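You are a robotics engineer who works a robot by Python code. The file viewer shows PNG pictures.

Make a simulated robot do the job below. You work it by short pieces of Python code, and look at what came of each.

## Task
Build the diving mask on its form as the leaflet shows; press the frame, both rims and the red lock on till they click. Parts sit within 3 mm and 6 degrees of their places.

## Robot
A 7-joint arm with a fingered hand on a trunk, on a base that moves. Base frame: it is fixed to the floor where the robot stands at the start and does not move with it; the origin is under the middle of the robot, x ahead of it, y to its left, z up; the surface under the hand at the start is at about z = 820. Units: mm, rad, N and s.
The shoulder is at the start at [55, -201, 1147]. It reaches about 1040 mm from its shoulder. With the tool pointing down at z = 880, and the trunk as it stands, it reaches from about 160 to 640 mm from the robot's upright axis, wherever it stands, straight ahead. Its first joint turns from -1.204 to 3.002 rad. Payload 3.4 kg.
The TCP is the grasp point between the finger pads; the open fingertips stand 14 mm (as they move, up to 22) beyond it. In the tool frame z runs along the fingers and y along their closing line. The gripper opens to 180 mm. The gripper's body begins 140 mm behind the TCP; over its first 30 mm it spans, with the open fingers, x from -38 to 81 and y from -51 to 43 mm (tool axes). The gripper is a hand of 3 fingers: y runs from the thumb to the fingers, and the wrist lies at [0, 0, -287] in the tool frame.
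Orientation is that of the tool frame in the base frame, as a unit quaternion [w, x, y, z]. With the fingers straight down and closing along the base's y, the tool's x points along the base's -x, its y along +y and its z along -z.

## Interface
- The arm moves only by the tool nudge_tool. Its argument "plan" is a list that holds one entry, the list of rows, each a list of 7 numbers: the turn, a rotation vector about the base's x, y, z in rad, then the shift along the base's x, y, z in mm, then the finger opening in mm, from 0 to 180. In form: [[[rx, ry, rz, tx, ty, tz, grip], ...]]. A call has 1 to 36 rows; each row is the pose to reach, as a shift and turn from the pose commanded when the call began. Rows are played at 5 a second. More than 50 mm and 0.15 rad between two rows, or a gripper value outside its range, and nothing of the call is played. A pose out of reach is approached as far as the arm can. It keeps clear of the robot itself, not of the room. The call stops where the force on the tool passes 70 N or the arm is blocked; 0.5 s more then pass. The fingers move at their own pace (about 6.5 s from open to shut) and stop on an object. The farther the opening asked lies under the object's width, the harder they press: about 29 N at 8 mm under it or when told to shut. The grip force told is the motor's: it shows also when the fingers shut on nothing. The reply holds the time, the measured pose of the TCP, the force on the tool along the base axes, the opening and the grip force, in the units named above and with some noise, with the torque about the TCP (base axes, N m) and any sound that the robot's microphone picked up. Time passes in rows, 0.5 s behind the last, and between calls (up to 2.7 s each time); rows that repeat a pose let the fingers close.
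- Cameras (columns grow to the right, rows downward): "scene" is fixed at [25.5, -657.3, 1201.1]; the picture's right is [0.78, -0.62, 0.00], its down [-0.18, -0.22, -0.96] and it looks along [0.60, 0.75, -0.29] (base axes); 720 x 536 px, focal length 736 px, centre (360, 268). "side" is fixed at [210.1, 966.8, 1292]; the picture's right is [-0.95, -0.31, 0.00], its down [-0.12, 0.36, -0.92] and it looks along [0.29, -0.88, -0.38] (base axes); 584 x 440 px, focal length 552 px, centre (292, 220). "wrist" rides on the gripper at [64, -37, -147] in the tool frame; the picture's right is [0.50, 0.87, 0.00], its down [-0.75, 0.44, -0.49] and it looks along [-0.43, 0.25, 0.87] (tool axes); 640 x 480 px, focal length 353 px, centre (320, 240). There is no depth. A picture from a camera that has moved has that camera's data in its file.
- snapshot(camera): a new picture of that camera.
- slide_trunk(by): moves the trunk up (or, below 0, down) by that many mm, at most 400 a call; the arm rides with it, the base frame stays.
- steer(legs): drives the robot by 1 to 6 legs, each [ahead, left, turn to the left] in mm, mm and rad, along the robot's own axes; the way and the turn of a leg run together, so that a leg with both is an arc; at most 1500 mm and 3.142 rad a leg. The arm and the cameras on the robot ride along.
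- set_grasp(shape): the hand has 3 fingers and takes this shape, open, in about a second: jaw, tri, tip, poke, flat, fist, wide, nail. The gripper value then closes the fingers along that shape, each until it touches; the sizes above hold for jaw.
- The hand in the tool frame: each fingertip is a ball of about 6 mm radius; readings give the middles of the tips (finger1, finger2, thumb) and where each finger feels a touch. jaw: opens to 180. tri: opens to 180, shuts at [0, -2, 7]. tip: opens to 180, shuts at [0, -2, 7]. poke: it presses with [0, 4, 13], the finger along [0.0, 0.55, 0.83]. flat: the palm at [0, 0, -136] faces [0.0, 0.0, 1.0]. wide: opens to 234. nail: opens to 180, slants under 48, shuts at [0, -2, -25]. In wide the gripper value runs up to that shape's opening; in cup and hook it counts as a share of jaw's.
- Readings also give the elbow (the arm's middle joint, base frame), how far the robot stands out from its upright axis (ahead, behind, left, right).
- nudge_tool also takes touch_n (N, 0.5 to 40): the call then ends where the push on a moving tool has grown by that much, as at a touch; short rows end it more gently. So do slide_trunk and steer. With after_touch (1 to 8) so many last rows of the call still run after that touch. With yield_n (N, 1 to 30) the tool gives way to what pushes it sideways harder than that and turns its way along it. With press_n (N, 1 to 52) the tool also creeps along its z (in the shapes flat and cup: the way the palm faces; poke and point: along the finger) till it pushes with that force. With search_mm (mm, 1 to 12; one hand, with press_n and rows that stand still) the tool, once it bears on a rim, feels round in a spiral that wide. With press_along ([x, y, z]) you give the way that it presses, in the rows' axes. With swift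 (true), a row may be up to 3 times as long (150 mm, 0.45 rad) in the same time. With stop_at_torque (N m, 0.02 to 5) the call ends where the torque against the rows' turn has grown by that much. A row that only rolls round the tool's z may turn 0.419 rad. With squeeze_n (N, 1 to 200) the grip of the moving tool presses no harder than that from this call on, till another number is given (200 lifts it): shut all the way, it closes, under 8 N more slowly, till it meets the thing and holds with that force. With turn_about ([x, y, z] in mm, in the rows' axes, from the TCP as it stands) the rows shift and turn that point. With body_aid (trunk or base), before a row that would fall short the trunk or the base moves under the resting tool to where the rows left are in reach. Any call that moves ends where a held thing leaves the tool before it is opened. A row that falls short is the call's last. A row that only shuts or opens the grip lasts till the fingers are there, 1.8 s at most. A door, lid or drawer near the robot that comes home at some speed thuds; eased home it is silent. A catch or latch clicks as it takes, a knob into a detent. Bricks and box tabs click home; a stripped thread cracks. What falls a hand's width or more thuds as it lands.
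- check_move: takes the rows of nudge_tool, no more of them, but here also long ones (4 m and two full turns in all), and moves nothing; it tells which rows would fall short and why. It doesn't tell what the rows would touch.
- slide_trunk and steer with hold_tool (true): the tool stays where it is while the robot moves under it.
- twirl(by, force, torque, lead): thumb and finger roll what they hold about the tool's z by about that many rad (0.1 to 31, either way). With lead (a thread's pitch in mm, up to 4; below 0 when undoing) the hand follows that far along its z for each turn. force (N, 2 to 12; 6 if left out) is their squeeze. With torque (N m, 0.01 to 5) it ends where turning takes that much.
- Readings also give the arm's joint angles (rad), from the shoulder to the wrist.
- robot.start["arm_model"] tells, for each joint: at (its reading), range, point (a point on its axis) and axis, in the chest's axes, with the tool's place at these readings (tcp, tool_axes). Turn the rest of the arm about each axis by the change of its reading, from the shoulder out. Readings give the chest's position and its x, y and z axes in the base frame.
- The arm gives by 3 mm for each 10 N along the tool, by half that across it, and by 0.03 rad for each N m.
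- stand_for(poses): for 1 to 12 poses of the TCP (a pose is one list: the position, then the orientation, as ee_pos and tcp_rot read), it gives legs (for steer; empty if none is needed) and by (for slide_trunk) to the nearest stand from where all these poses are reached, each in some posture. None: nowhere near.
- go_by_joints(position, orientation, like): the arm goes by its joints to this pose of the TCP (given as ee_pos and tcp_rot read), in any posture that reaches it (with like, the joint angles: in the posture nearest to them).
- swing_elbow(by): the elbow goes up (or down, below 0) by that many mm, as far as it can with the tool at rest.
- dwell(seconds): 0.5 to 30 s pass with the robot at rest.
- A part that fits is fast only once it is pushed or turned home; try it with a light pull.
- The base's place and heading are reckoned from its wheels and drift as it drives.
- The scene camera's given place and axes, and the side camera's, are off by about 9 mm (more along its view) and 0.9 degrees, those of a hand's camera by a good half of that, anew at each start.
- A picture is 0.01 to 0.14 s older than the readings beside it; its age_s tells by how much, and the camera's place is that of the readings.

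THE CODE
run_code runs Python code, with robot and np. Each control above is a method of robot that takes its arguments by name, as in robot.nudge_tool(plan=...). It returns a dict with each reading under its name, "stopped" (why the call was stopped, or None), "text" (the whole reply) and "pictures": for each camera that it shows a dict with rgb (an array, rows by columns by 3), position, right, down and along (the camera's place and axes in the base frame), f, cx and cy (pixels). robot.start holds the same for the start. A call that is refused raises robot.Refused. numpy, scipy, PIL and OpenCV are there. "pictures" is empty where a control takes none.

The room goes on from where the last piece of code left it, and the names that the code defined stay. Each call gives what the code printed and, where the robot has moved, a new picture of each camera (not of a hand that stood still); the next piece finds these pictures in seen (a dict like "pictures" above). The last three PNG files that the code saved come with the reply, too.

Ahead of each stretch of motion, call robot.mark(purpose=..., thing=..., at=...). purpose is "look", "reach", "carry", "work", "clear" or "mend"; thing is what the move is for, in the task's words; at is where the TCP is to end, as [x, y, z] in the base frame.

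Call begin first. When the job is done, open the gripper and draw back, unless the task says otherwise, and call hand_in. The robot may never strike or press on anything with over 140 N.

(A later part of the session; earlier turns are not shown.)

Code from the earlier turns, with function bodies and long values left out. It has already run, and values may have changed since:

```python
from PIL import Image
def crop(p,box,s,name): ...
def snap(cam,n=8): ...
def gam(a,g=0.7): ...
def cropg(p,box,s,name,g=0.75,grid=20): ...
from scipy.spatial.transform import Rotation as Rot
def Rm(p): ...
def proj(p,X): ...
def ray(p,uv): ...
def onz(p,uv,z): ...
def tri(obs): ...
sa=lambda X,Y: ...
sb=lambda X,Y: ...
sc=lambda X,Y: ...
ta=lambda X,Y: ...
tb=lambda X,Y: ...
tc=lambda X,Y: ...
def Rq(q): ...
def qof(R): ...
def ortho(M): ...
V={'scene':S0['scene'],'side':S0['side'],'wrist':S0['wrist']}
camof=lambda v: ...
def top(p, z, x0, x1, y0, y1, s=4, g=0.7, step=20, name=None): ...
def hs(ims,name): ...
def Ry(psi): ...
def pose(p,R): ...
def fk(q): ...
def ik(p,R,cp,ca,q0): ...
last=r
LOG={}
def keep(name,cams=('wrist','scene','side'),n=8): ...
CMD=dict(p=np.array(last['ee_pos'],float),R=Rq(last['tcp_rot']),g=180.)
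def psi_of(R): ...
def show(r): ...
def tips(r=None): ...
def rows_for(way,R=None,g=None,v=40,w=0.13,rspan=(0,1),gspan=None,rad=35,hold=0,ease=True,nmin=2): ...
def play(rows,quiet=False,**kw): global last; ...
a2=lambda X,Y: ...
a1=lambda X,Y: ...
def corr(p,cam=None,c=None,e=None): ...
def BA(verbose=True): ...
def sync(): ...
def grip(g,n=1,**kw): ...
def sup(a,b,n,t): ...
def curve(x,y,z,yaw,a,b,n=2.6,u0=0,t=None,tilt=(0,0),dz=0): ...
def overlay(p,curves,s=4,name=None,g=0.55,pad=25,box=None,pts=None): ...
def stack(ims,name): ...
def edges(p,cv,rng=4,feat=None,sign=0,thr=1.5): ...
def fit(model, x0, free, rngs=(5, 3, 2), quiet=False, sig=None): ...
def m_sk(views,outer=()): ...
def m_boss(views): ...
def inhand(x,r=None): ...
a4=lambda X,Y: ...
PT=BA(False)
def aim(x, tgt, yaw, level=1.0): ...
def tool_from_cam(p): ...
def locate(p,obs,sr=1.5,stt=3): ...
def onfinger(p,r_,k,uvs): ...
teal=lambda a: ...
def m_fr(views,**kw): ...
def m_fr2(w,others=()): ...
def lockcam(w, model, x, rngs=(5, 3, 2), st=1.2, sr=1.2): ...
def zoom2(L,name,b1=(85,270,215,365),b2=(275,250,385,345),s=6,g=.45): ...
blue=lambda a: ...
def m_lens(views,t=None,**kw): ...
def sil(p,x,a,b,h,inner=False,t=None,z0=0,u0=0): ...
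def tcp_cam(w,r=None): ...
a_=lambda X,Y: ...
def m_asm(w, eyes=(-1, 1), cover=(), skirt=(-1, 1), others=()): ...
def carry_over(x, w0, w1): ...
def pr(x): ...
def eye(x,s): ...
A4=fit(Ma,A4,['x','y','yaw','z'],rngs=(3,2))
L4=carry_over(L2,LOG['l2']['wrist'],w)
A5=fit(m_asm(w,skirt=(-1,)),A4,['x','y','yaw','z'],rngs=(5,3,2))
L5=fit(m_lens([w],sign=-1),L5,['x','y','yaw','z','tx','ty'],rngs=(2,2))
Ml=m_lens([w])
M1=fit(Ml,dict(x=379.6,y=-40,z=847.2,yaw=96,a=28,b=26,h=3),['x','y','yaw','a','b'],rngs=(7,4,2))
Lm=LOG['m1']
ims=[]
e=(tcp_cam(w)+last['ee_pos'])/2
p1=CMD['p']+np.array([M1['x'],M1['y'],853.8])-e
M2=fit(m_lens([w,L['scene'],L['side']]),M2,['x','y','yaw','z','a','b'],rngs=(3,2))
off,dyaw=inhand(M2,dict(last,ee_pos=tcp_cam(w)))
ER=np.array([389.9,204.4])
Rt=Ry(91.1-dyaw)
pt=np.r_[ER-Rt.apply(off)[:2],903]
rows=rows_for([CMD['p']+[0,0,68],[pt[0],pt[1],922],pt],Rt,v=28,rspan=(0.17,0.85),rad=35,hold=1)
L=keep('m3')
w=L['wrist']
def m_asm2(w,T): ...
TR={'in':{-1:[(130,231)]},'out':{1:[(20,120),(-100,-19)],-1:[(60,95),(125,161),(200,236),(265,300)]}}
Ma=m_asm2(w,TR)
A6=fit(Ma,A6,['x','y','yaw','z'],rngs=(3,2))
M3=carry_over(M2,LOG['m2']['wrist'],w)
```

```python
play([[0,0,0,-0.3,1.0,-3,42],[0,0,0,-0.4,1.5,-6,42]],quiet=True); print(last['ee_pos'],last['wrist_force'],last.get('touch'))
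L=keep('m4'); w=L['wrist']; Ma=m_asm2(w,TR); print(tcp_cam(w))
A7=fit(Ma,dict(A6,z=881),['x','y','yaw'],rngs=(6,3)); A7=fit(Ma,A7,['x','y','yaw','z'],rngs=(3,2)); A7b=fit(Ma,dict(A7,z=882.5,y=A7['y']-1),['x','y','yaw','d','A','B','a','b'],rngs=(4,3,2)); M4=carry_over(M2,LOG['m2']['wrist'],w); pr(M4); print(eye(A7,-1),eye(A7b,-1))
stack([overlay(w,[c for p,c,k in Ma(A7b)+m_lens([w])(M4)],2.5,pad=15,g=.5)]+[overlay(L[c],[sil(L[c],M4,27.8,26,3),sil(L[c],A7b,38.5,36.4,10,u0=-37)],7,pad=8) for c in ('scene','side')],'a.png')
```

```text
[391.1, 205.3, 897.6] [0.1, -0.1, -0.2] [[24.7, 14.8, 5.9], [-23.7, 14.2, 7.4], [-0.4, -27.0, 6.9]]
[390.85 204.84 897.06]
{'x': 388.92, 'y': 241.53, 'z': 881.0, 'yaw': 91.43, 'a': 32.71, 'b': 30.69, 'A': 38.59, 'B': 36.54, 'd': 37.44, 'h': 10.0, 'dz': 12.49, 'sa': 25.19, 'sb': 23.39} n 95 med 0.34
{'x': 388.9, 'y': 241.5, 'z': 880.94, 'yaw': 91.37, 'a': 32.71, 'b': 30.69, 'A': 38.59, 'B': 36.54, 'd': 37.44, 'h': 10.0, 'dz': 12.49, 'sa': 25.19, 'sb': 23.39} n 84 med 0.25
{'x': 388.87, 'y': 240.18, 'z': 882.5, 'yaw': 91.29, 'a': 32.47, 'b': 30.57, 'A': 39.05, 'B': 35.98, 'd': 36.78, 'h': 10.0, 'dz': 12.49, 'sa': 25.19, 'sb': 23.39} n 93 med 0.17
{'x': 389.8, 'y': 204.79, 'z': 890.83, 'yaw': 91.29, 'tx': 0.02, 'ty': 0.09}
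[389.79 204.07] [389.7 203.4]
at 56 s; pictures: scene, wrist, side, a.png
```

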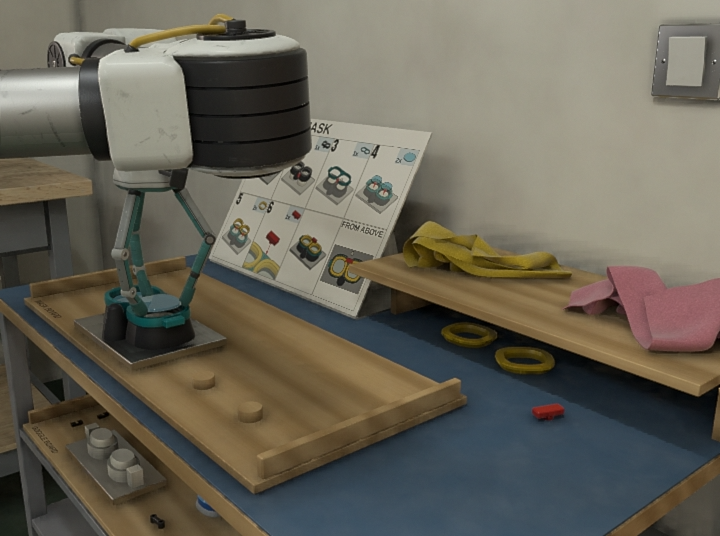

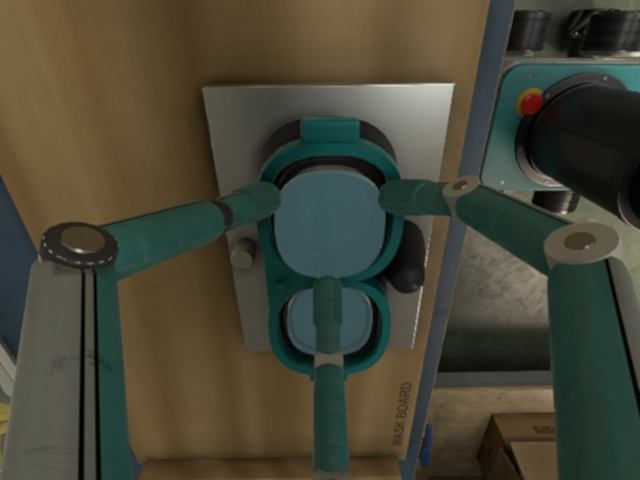

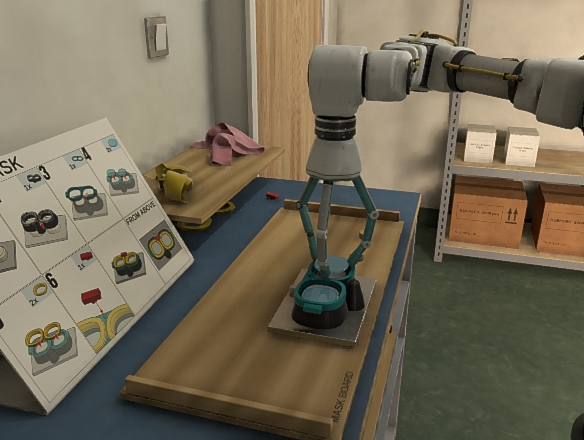

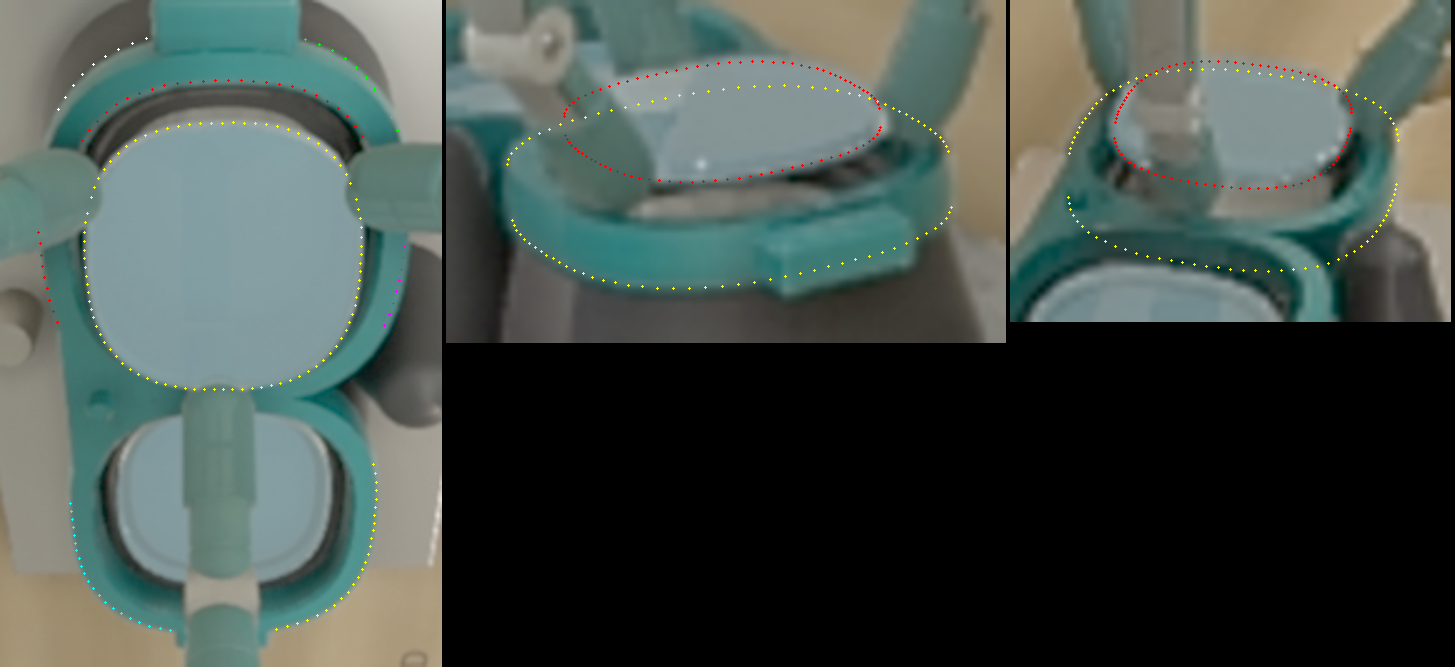

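```python
robot.mark(purpose='clear',thing='second lens',at=[390.8,204.3,897])
play([[0,0,0,0,-0.8,-0.3,42]]*2+[[0,0,0,0,-0.8,-0.3,68]]); L=keep('m5'); w=L['wrist']
cropg(w,(230,110,430,390),4,'a.png',g=.5); zoom2(L,'b.png')
```

```text
clock: 58.2
ee_pos: [391.2, 205.0, 897.5]
tcp_rot: [0.0, -0.503, 0.864, 0.002]
wrist_force: [-0.9, 0.8, -0.2]
mean force: [0.03, -0.01, 0.72]
wrist_torque: [0.01, -0.02, 0.01]
finger_gap: 68.1
gripper_force: 0.1
fingertips: [[35.9, 21.5, 7.1], [-34.1, 20.5, 7.3], [0.0, -39.7, 7.3]]
joint angles: [1.742, 0.689, -1.497, 2.318, 1.67, -1.621, -0.993]
elbow: [310.2, -150.8, 1163.8]
joints allow a turn about the tool's z of: [4.014, -1.92]
chest position: [-21.8, 265.1, 1148.3]
psi 60.41 z axis [   -2.     3. -1000.] cmd [390.74 205.09 896.7 ] stopped: None
at 58 s; pictures: scene, wrist, side, a.png, b.png
```

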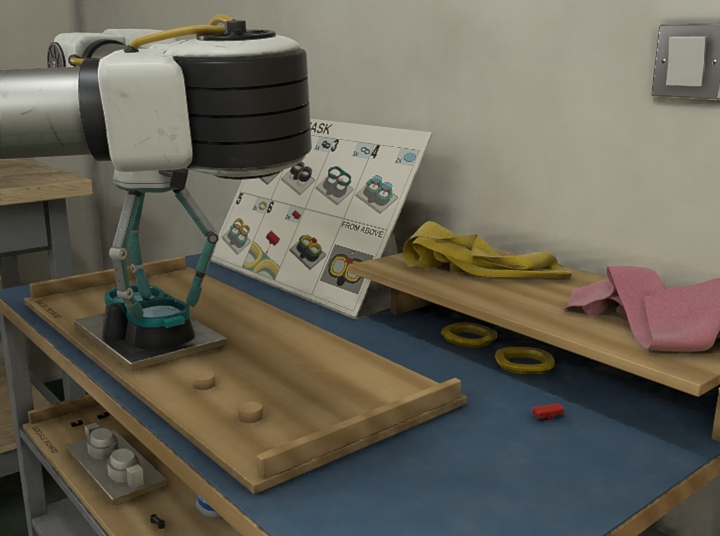

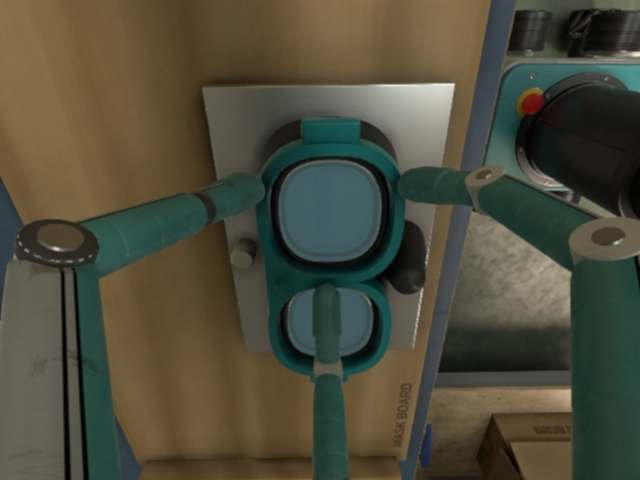

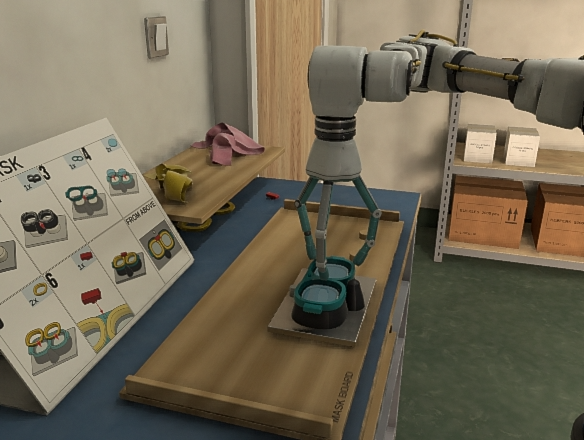

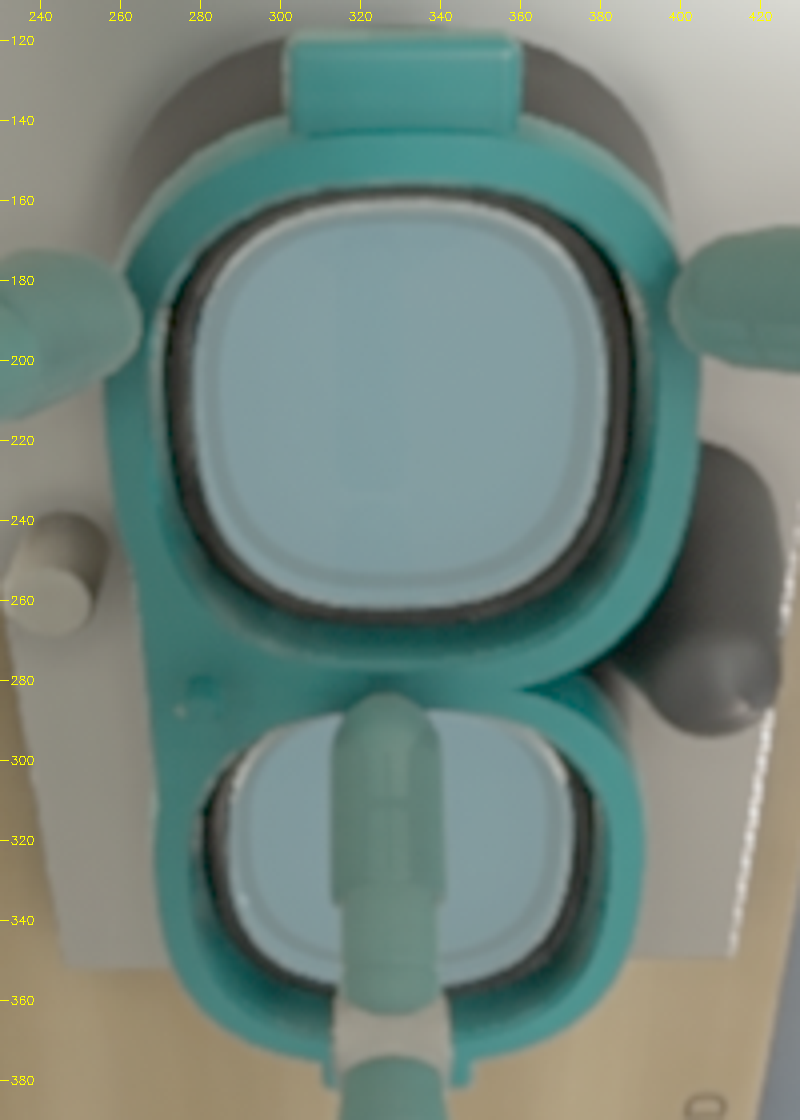

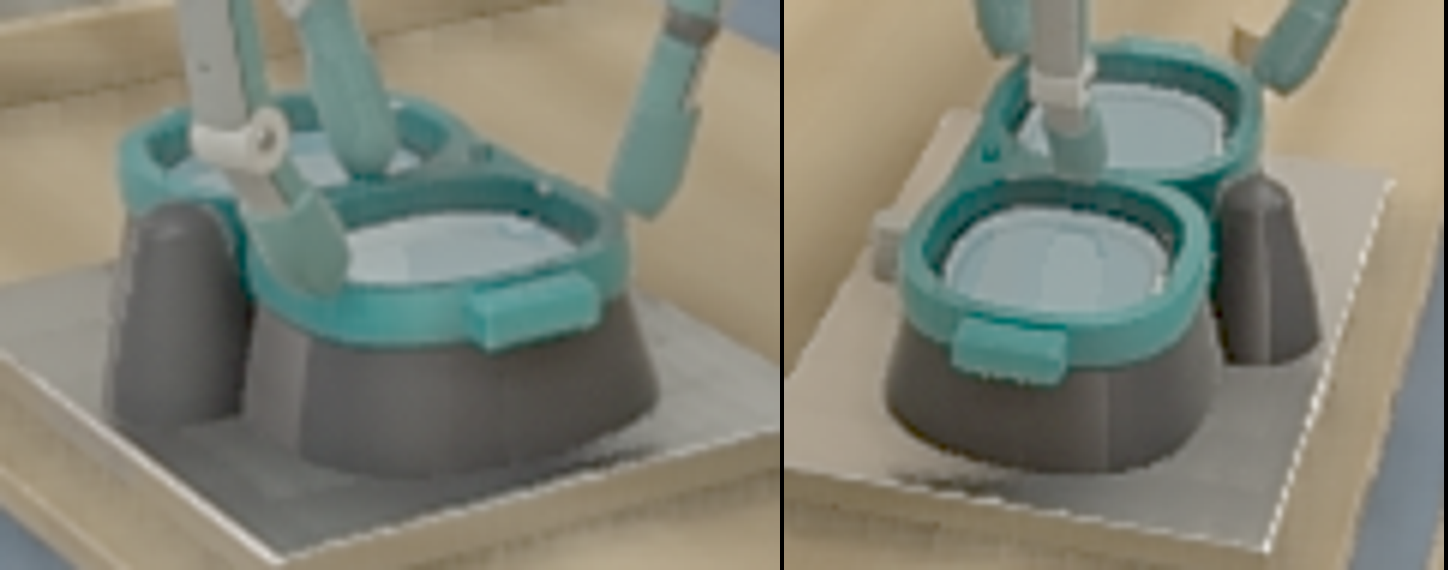

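```python
yel=lambda a:((a[...,0]+a[...,1])/2-a[...,2])/(a.sum(-1)+20)*300
red=lambda a:(a[...,0]-a[...,1])/(a.sum(-1)+20)*300
Sx=snap('scene',16)
cropg(Sx,(430,310,575,430),9,'a.png',g=.55,grid=10)
cropg(V['side'],(180,180,300,240),10,'b.png',g=.55,grid=10)
for k in ['shelfL','shelfR','railR','lock']: print(k,PT[k])
sc_=corr(Sx)
print('shelf underside',tri([(sc_,ta(1256,618)),(corr(V['side']),tb(928,185))]))
for nm,x0 in [('rim1',(752,-6)),('rim2',(743,-109))]:
  for y0 in (0,45):
    Mr=lambda x:[(Sx,sil(Sx,x,x['A'],x['A']-2,x['h'],z0=-2),dict(feat=yel,sign=-1,thr=3)),(Sx,sil(Sx,x,x['a'],x['a']-2,x['z']-820.5,inner=True),dict(feat=yel,sign=1,thr=3))]
    fit(Mr,dict(x=x0[0],y=x0[1],z=830,yaw=y0,A=36.5,a=25,h=4),['x','y','yaw','A','a','h'],rngs=(4,3,2))
print('yellow cloth',tri([(sc_,ta(318,5)),(corr(V['side']),tb(240,302))]),onz(sc_,[ta(243,163),ta(500,200),ta(808,203),ta(785,312),ta(1075,455),ta(1290,452)],909))
```

```text
shelfL [650.97 140.46 908.85]
shelfR [ 662.94 -369.1   908.82]
railR [ 586.66 -144.11  853.7 ]
lock [ 645.37 -220.13  829.74]
shelf underside [ 663.53 -370.14  899.13]
{'x': 746.12, 'y': -7.63, 'z': 830.0, 'yaw': 16.06, 'A': 41.19, 'a': 24.05, 'h': 3.49} n 139 med 0.51
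{'x': 747.05, 'y': -9.21, 'z': 830.0, 'yaw': 42.45, 'A': 41.41, 'a': 22.18, 'h': -0.62} n 157 med 0.52
{'x': 740.08, 'y': -111.29, 'z': 830.0, 'yaw': -21.48, 'A': 41.16, 'a': 24.59, 'h': 4.28} n 136 med 0.42
{'x': 740.7, 'y': -111.15, 'z': 830.0, 'yaw': 49.16, 'A': 39.77, 'a': 23.37, 'h': 4.4} n 142 med 0.35
yellow cloth [747.18  74.58 971.27] [[ 714.28   81.14  909.  ]
 [ 759.04  -17.1   909.  ]
 [ 850.88  -92.78  909.  ]
 [ 739.34 -163.98  909.  ]
 [ 702.94 -293.11  909.  ]
 [ 755.51 -331.2   909.  ]]
at 58 s; pictures: a.png, b.png
```

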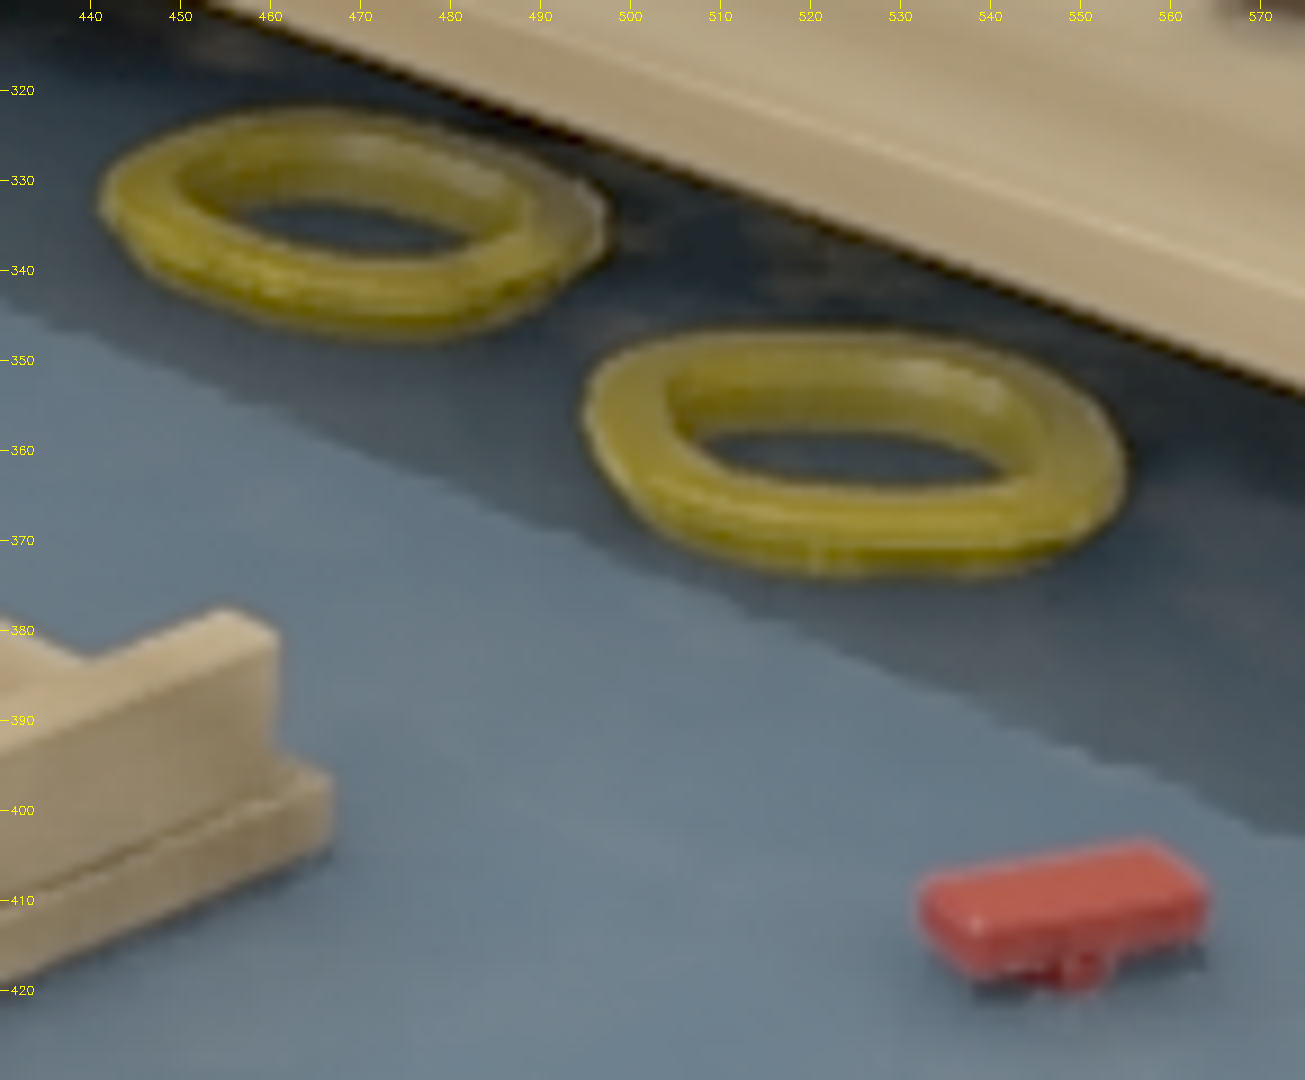

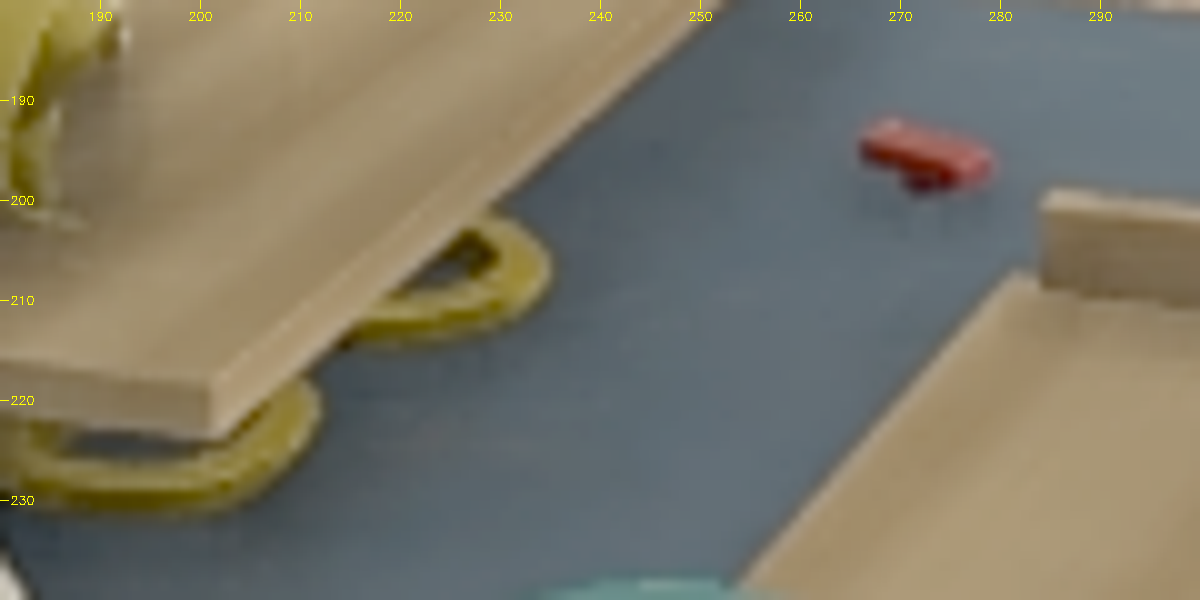

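```python
def Rp(th,az=0): return Rot.from_euler('z',az,degrees=True)*Rot.from_euler('y',-th,degrees=True)*Ry(-90)
robot.mark(purpose='reach',thing='first yellow rim (under the shelf)',at=[735,-110,840])
rows=rows_for([CMD['p']+[0,0,55],[565,-105,935]],Rp(30,1.3),40,v=25,w=0.145,rspan=(0.05,1),gspan=(0.1,0.6),rad=40)
print(len(rows),robot.check_move(plan=[rows])['text'])
# lowest tip on the way
zs=[(CMD['p']+r_[3:6]+(Rot.from_rotvec(r_[:3])*CMD['R']).apply(last['fingertips']))[:,2].min() for r_ in rows]; print(np.round(zs))
print([np.round((Rot.from_rotvec(r_[:3])*CMD['R']).apply([0,0,1]),2).tolist() for r_ in rows[::4]])
```

```text
21 every row is in reach
fingertips at the last pose, as now bent (base frame): [[586.0, -68.0, 939.0], [587.0, -139.0, 939.0], [534.0, -106.0, 909.0]]
[896. 911. 930. 940. 940. 938. 936. 934. 932. 929. 927. 924. 922. 920. 918. 916. 914. 912. 910. 909. 909.]
[[0.0, 0.0, -1.0], [0.05, 0.11, -0.99], [0.18, 0.19, -0.97], [0.32, 0.19, -0.93], [0.45, 0.11, -0.89], [0.5, 0.01, -0.87]]
at 58 s; pictures: scene, wrist, side
```

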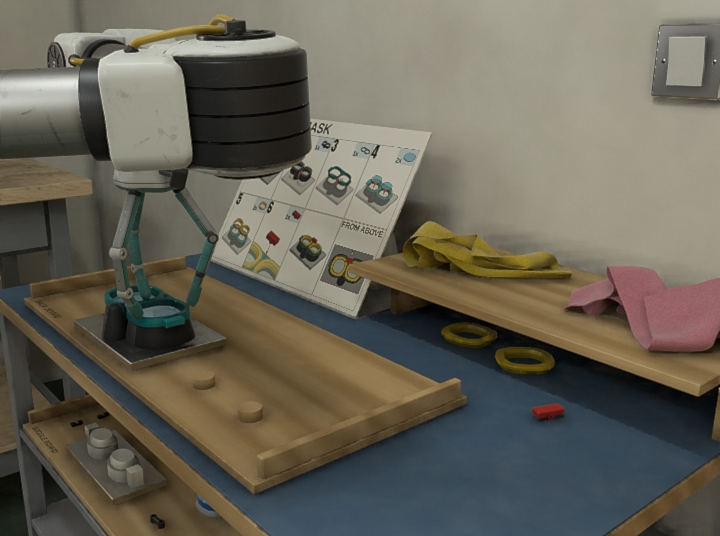

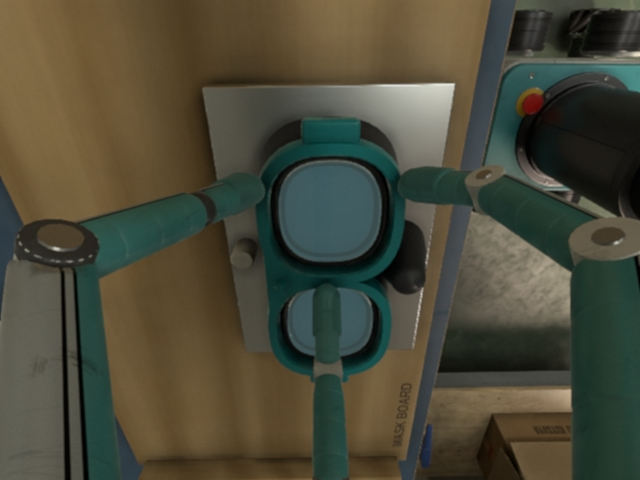

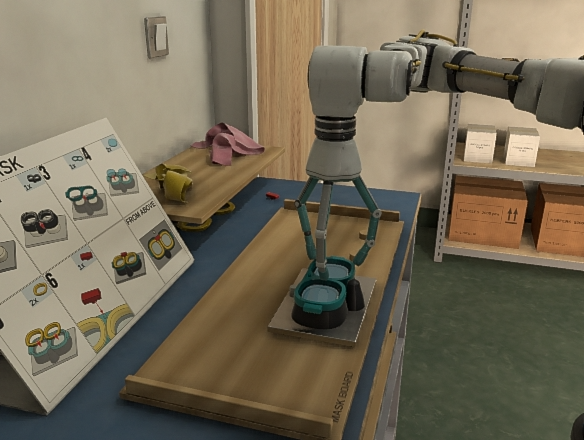

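```python
rows=rows_for([CMD['p']+[0,0,55],[560,-105,935]],Rp(30,1.3),68,v=25,w=0.145,rspan=(0.05,1),rad=40)
play(rows,quiet=True); print(last['ee_pos'],last['stopped'])
last=robot.set_grasp(shape='poke'); show(last); L=keep('p1')
stack([np.array(Image.fromarray(gam(L[c]['rgb'],.6)).crop(b).resize(((b[2]-b[0])*s,(b[3]-b[1])*s),Image.BICUBIC)) for c,b,s in (('scene',(260,130,480,350),3),('side',(255,70,395,200),5))],'a.png')
```

```text
[560.8, -105.1, 935.4] None
clock: 64.5
ee_pos: [560.5, -104.8, 935.3]
tcp_rot: [0.181, 0.674, 0.692, 0.185]
wrist_force: [0.2, 0.2, -0.7]
wrist_torque: [-0.01, 0.01, -0.01]
finger_gap: 0.0
gripper_force: 0.0
fingertips: [[13.3, 8.5, -44.2], [-11.3, 6.3, -43.6], [-0.2, 1.6, 7.0]]
joint angles: [1.578, 1.358, -1.405, 2.192, 1.194, -1.276, 0.855]
elbow: [104.9, -303.8, 1137.4]
chest position: [-23.2, 262.2, 1148.5]
psi -88.51 z axis [ 500.   12. -866.] cmd [ 560. -105.  935.] stopped: None
at 65 s; pictures: scene, wrist, side, a.png
```

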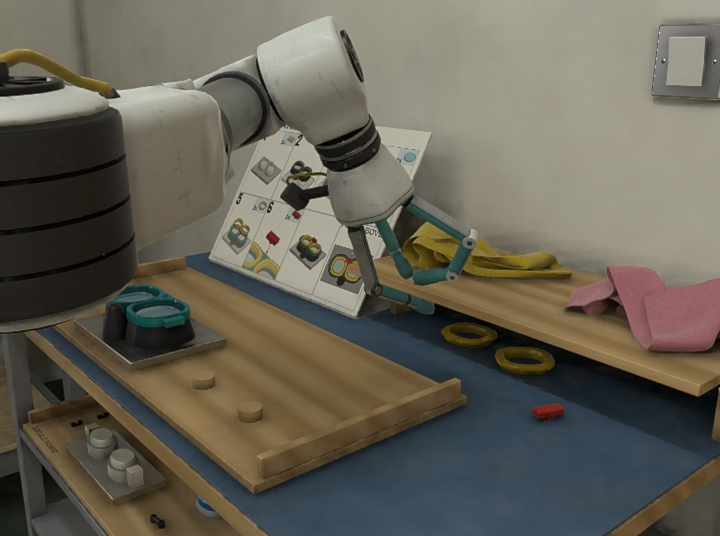

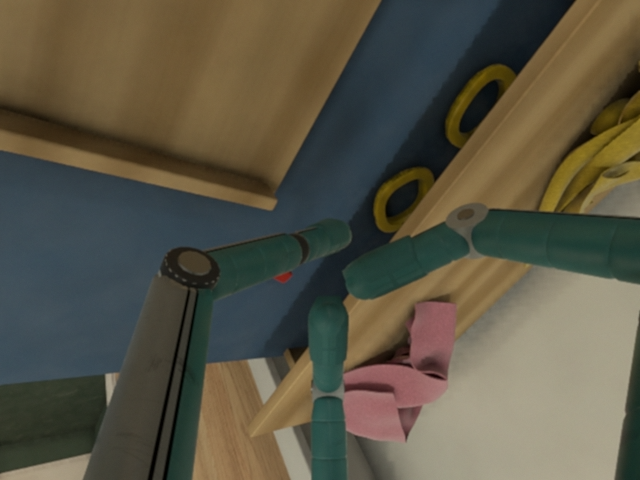

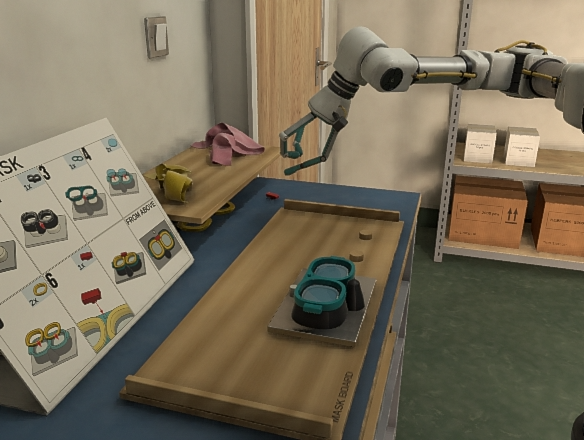

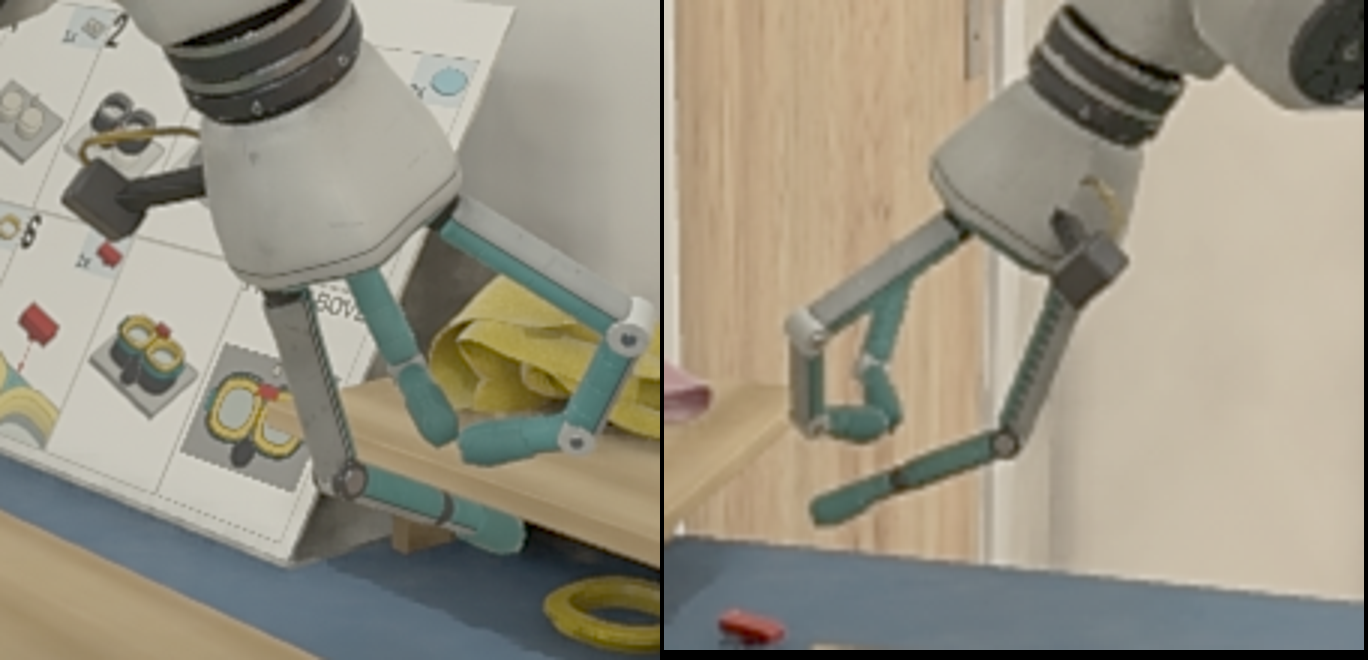

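```python
r_=L['r']
s_=lambda X,Y:(260+X/3,130+Y/3); d_=lambda X,Y:(255+(X-664)/5,70+Y/5)
print('thumb side',onfinger(L['side'],r_,2,[d_(1072,290),d_(1004,443),d_(896,481),d_(826,511)]))
print('thumb scene',onfinger(L['scene'],r_,2,[s_(288,292),s_(349,480),s_(447,510),s_(508,538)]))
print('f2 scene',onfinger(L['scene'],r_,1,[s_(440,212),s_(626,330),s_(575,433),s_(478,446)]))
print('f1 side',onfinger(L['side'],r_,0,[d_(962,222),d_(803,328),d_(808,420),d_(868,424)]))
w=L['wrist']; cropg(w,(230,40,540,310),4,'a.png',g=.55)
print(proj(corr(w),[PT['railR'],[598,-146.5,832.4],[748,-7,830],[741,-110,830]]))
```

```text
thumb side [[  34.11 -135.03]
 [  44.4   -63.94]
 [  14.41  -22.59]
 [  -4.38    7.09]]
thumb scene [[  30.15 -135.42]
 [  41.26  -60.88]
 [  10.95  -18.97]
 [  -7.7    12.44]]
f2 scene [[  33.94 -138.36]
 [  78.84  -79.85]
 [  47.83  -38.95]
 [  11.6   -38.77]]
f1 side [[  31.34 -141.76]
 [  85.25  -85.22]
 [  51.74  -42.02]
 [  14.44  -42.14]]
[[274.78 208.15]
 [275.62 197.42]
 [487.15 108.79]
 [410.19 199.92]]
at 65 s; pictures: a.png
```

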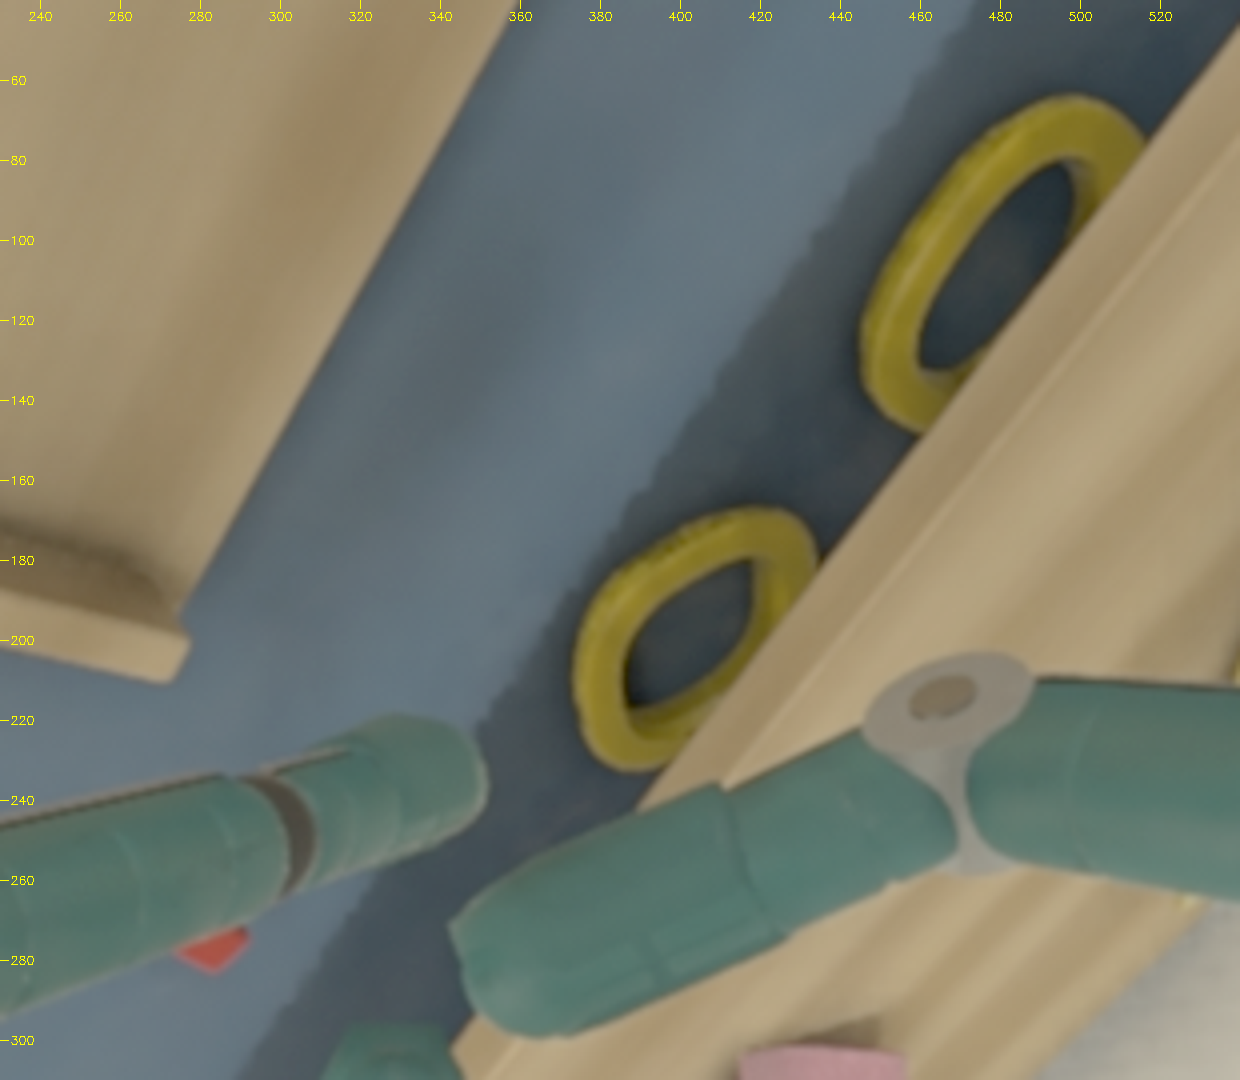

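```python
def finger_pts(k,J):
    a=np.radians([30,150,270][k]); J=np.array(J,float); out=[]
    for i,rr in enumerate([8.5,7.5,7]):
        for t in np.linspace(0,1,14):
            r,z=J[i]*(1-t)+J[i+1]*t; out.append([r*np.cos(a),r*np.sin(a),z,rr if not(i==2 and t>.85) else 6.3])
    out.append([J[1][0]*np.cos(a),J[1][0]*np.sin(a),J[1][1],11]); out.append([J[2][0]*np.cos(a),J[2][0]*np.sin(a),J[2][1],9])
    return np.array(out)
ang=np.radians(np.arange(0,360,20))
BODY=np.vstack([np.c_[r*np.cos(ang),r*np.sin(ang),np.full(len(ang),z),np.full(len(ang),10)] for r,z in [(41,-148),(35,-170),(27,-195),(27,-220)]]+[[[72,-42,-162,24],[0,0,-287,62]]])
POKE=np.vstack([finger_pts(2,[(33,-140),(47,-65),(18,-23),(-1.6,7)])]+[finger_pts(k,[(33,-140),(84,-85),(51.5,-43),(14,-43.5)]) for k in (0,1)]+[BODY])
def jawJ(R):
    return [(33,-140),(np.interp(R,[6,32,58,96],[59,70,76.7,76.2]),np.interp(R,[6,32,58,96],[-68,-73,-76,-79.8])),(np.interp(R,[6,32,58,96],[32,55,76.5,91.8]),np.interp(R,[6,32,58,96],[-20,-22,-24.8,-30])),(R,7)]
def JAW(R): return np.vstack([finger_pts(k,jawJ(R)) for k in (2,0,1)]+[BODY])
ZT=820.4
c13,s13=np.cos(np.radians(1.35)),np.sin(np.radians(1.35))
def tab(Pw): # table axes, origin at the shelf's front edge at y=0
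    d=Pw[...,:2]-[654.3,0]; return np.stack([d[...,0]*c13+d[...,1]*s13,-d[...,0]*s13+d[...,1]*c13,Pw[...,2]],-1)
def boxd(Q,lo,hi):
    q=np.maximum(np.array(lo)-Q,Q-np.array(hi)); return np.linalg.norm(np.maximum(q,0),axis=-1)+np.minimum(q.max(-1),0)
OBS={'shelf':([0,-370,898.5],[200,141,909]),'board':([-340,-146,800],[-60,520,832.4]),'rail':([-330,-143,800],[-71,-133,854]),'cloth':([45,-370,905],[200,110,975]),'table':([-360,-375,700],[200,600,ZT])}
def clear(H,p,R,obs=OBS):
    Q=tab(p+R.apply(H[:,:3])); return {k:float((boxd(Q,*b)-H[:,3]).min()) for k,b in obs.items()}
def deepest(H,tip,R,zt,m=3,y=-8):
    best=None
    for x in np.arange(660,790,2.):
        c=clear(H,np.array([x,y,zt])-R.apply(tip),R)
        if c['shelf']<m or c['cloth']<m: break
        if c['board']>=m and c['table']>=0.2: best=x
    return best
def Rpr(th,roll,az=1.3): return Rp(th,az)*Rot.from_euler('z',roll,degrees=True)
for zt in (829,838):
  print('tip z',zt)
  for roll in (0,30,60,90,120,180):
    print('poke roll',roll,[(th,deepest(POKE,[0,1.6,7],Rpr(th,roll),zt)) for th in (10,20,30,35,40,45,50,55,60,70)])
  for roll in (0,60):
    print('jaw6 roll',roll,[(th,deepest(JAW(6.5),[0,-6.5,7],Rpr(th,roll),zt)) for th in (30,40,45,50,55,60,65)])
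```

```text
tip z 829
poke roll 0 [(10, None), (20, None), (30, None), (35, None), (40, np.float64(662.0)), (45, None), (50, None), (55, None), (60, None), (70, None)]
poke roll 30 [(10, None), (20, None), (30, None), (35, None), (40, None), (45, None), (50, None), (55, None), (60, None), (70, None)]
poke roll 60 [(10, None), (20, None), (30, None), (35, None), (40, None), (45, None), (50, None), (55, None), (60, None), (70, None)]
poke roll 90 [(10, None), (20, None), (30, None), (35, None), (40, None), (45, None), (50, None), (55, None), (60, None), (70, None)]
poke roll 120 [(10, None), (20, None), (30, None), (35, None), (40, None), (45, None), (50, None), (55, None), (60, None), (70, None)]
poke roll 180 [(10, None), (20, None), (30, None), (35, None), (40, None), (45, None), (50, np.float64(662.0)), (55, None), (60, None), (70, None)]
jaw6 roll 0 [(30, None), (40, None), (45, None), (50, None), (55, None), (60, None), (65, None)]
jaw6 roll 60 [(30, None), (40, None), (45, None), (50, None), (55, None), (60, None), (65, None)]
tip z 838
poke roll 0 [(10, None), (20, None), (30, None), (35, None), (40, None), (45, np.float64(662.0)), (50, np.float64(670.0)), (55, None), (60, None), (70, None)]
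poke roll 30 [(10, None), (20, None), (30, None), (35, None), (40, None), (45, None), (50, None), (55, None), (60, None), (70, None)]
poke roll 60 [(10, None), (20, None), (30, None), (35, None), (40, None), (45, None), (50, None), (55, None), (60, None), (70, None)]
poke roll 90 [(10, None), (20, None), (30, None), (35, None), (40, None), (45, None), (50, None), (55, None), (60, None), (70, None)]
poke roll 120 [(10, None), (20, None), (30, None), (35, None), (40, None), (45, None), (50, None), (55, None), (60, None), (70, None)]
poke roll 180 [(10, None), (20, None), (30, None), (35, None), (40, None), (45, None), (50, np.float64(660.0)), (55, np.float64(666.0)), (60, np.float64(672.0)), (70, None)]
jaw6 roll 0 [(30, None), (40, None), (45, None), (50, None), (55, None), (60, None), (65, None)]
jaw6 roll 60 [(30, None), (40, None), (45, None), (50, None), (55, None), (60, None), (65, None)]
at 65 s; pictures: none, as the robot has not moved
```

```python
last=robot.set_grasp(shape='flat'); show(last); L=keep('p2')
stack([np.array(Image.fromarray(gam(L[c]['rgb'],.6)).crop(b).resize(((b[2]-b[0])*s,(b[3]-b[1])*s),Image.BICUBIC)) for c,b,s in (('scene',(280,130,500,350),3),('side',(245,70,385,200),5))],'a.png')
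```

```text
clock: 65.4
ee_pos: [560.6, -104.6, 935.3]
tcp_rot: [0.181, 0.674, 0.692, 0.185]
wrist_force: [0.4, 0.1, -0.4]
wrist_torque: [0.0, 0.0, 0.01]
finger_gap: 0.0
gripper_force: 0.1
fingertips: [[-0.5, 8.6, 21.5], [-3.6, -1.5, 19.8], [0.3, 78.3, -17.7]]
joint angles: [1.578, 1.358, -1.405, 2.192, 1.194, -1.276, 0.855]
elbow: [104.9, -303.8, 1137.4]
chest position: [-23.2, 262.2, 1148.5]
psi -88.51 z axis [ 500.   12. -866.] cmd [ 560. -105.  935.] stopped: None
at 65 s; pictures: scene, wrist, side, a.png
```

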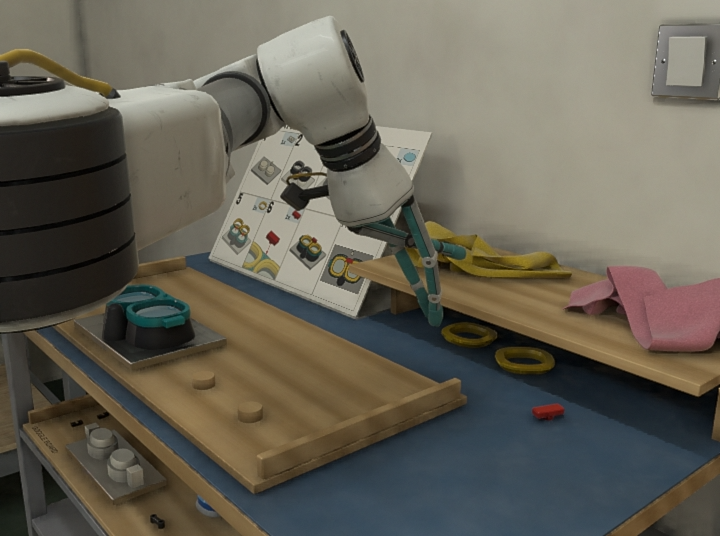

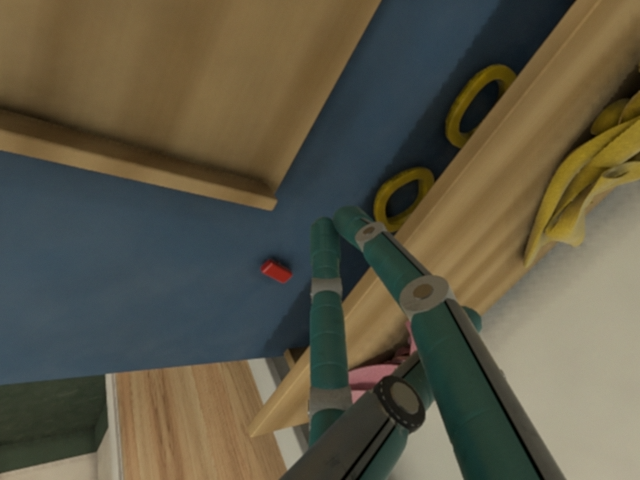

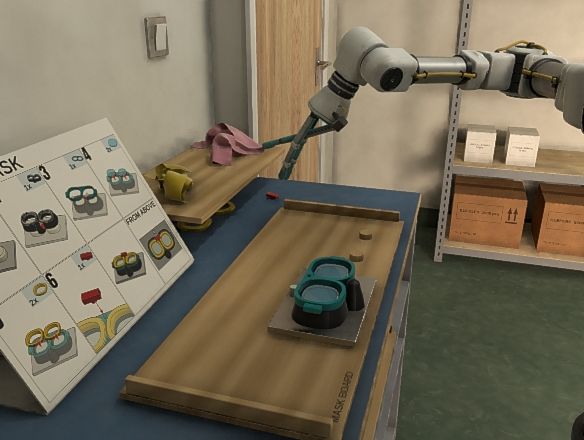

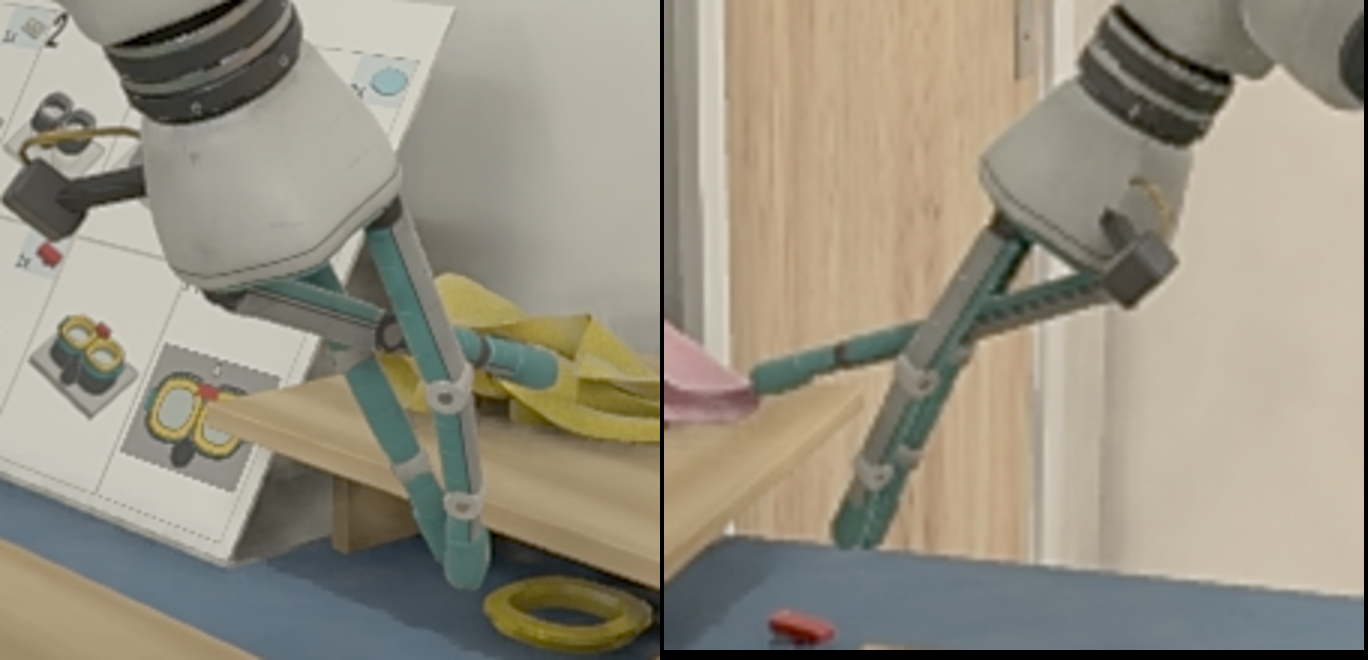

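```python
def seg(a,b,r0,r1,n=14): 
    t=np.linspace(0,1,n)[:,None]; return np.c_[np.array(a)*(1-t)+np.array(b)*t,r0*(1-t)+r1*t]
def straight(base,tip,bulge=3):
    base,tip=np.array(base,float),np.array(tip,float); o=np.r_[base[:2]/np.linalg.norm(base[:2]),0]*bulge
    j2=base+(tip-base)*.46+o; j3=base+(tip-base)*.775+o
    return np.vstack([seg(base,j2,8.5,8.5),seg(j2,j3,7.5,7.5),seg(j3,tip,7.3,6.3),[np.r_[j2,11],np.r_[j3,9]]])
ft=np.array(last['fingertips'])
FLAT=np.vstack([straight([28.6,16.5,-140],ft[0]),straight([-28.6,16.5,-140],ft[1]),straight([0,-33,-140],ft[2],0),BODY])
Pw=np.array(last['ee_pos'])+Rq(last['tcp_rot']).apply(FLAT[:,:3])
stack([overlay(L[c],[Pw],s,pad=15) for c,s in (('scene',2.5),('side',4))],'a.png')
def lowtip(R): return ft[np.argmin(R.apply(ft[:2])[:,2])]
for roll in (-105,-90,-75,-60,-45,45,60,75,90,105):
    print(roll,[(th,deepest(FLAT,lowtip(Rpr(th,roll)),Rpr(th,roll),828),deepest(FLAT,lowtip(Rpr(th,roll)),Rpr(th,roll),841)) for th in (55,60,65,70,75)].__repr__().replace('np.float64',''))
```

```text
-105 [(55, (702.0), (690.0)), (60, (712.0), (700.0)), (65, None, (712.0)), (70, None, None), (75, None, None)]
-90 [(55, (702.0), (690.0)), (60, None, (700.0)), (65, None, None), (70, None, None), (75, None, None)]
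-75 [(55, (702.0), (692.0)), (60, None, (700.0)), (65, None, None), (70, None, None), (75, None, None)]
-60 [(55, (700.0), None), (60, None, None), (65, None, None), (70, None, None), (75, None, None)]
-45 [(55, None, None), (60, None, None), (65, None, None), (70, None, None), (75, None, None)]
45 [(55, None, None), (60, None, None), (65, None, None), (70, (660.0), (660.0)), (75, None, (666.0))]
60 [(55, (678.0), None), (60, (690.0), None), (65, (710.0), (660.0)), (70, (732.0), (666.0)), (75, None, (672.0))]
75 [(55, (696.0), (684.0)), (60, (702.0), (692.0)), (65, (714.0), (700.0)), (70, (734.0), (712.0)), (75, None, (722.0))]
90 [(55, (698.0), (688.0)), (60, (706.0), (696.0)), (65, (724.0), (706.0)), (70, (742.0), (716.0)), (75, None, (736.0))]
105 [(55, (704.0), (694.0)), (60, (716.0), (704.0)), (65, (734.0), (714.0)), (70, None, (724.0)), (75, None, (750.0))]
at 65 s; pictures: a.png
```

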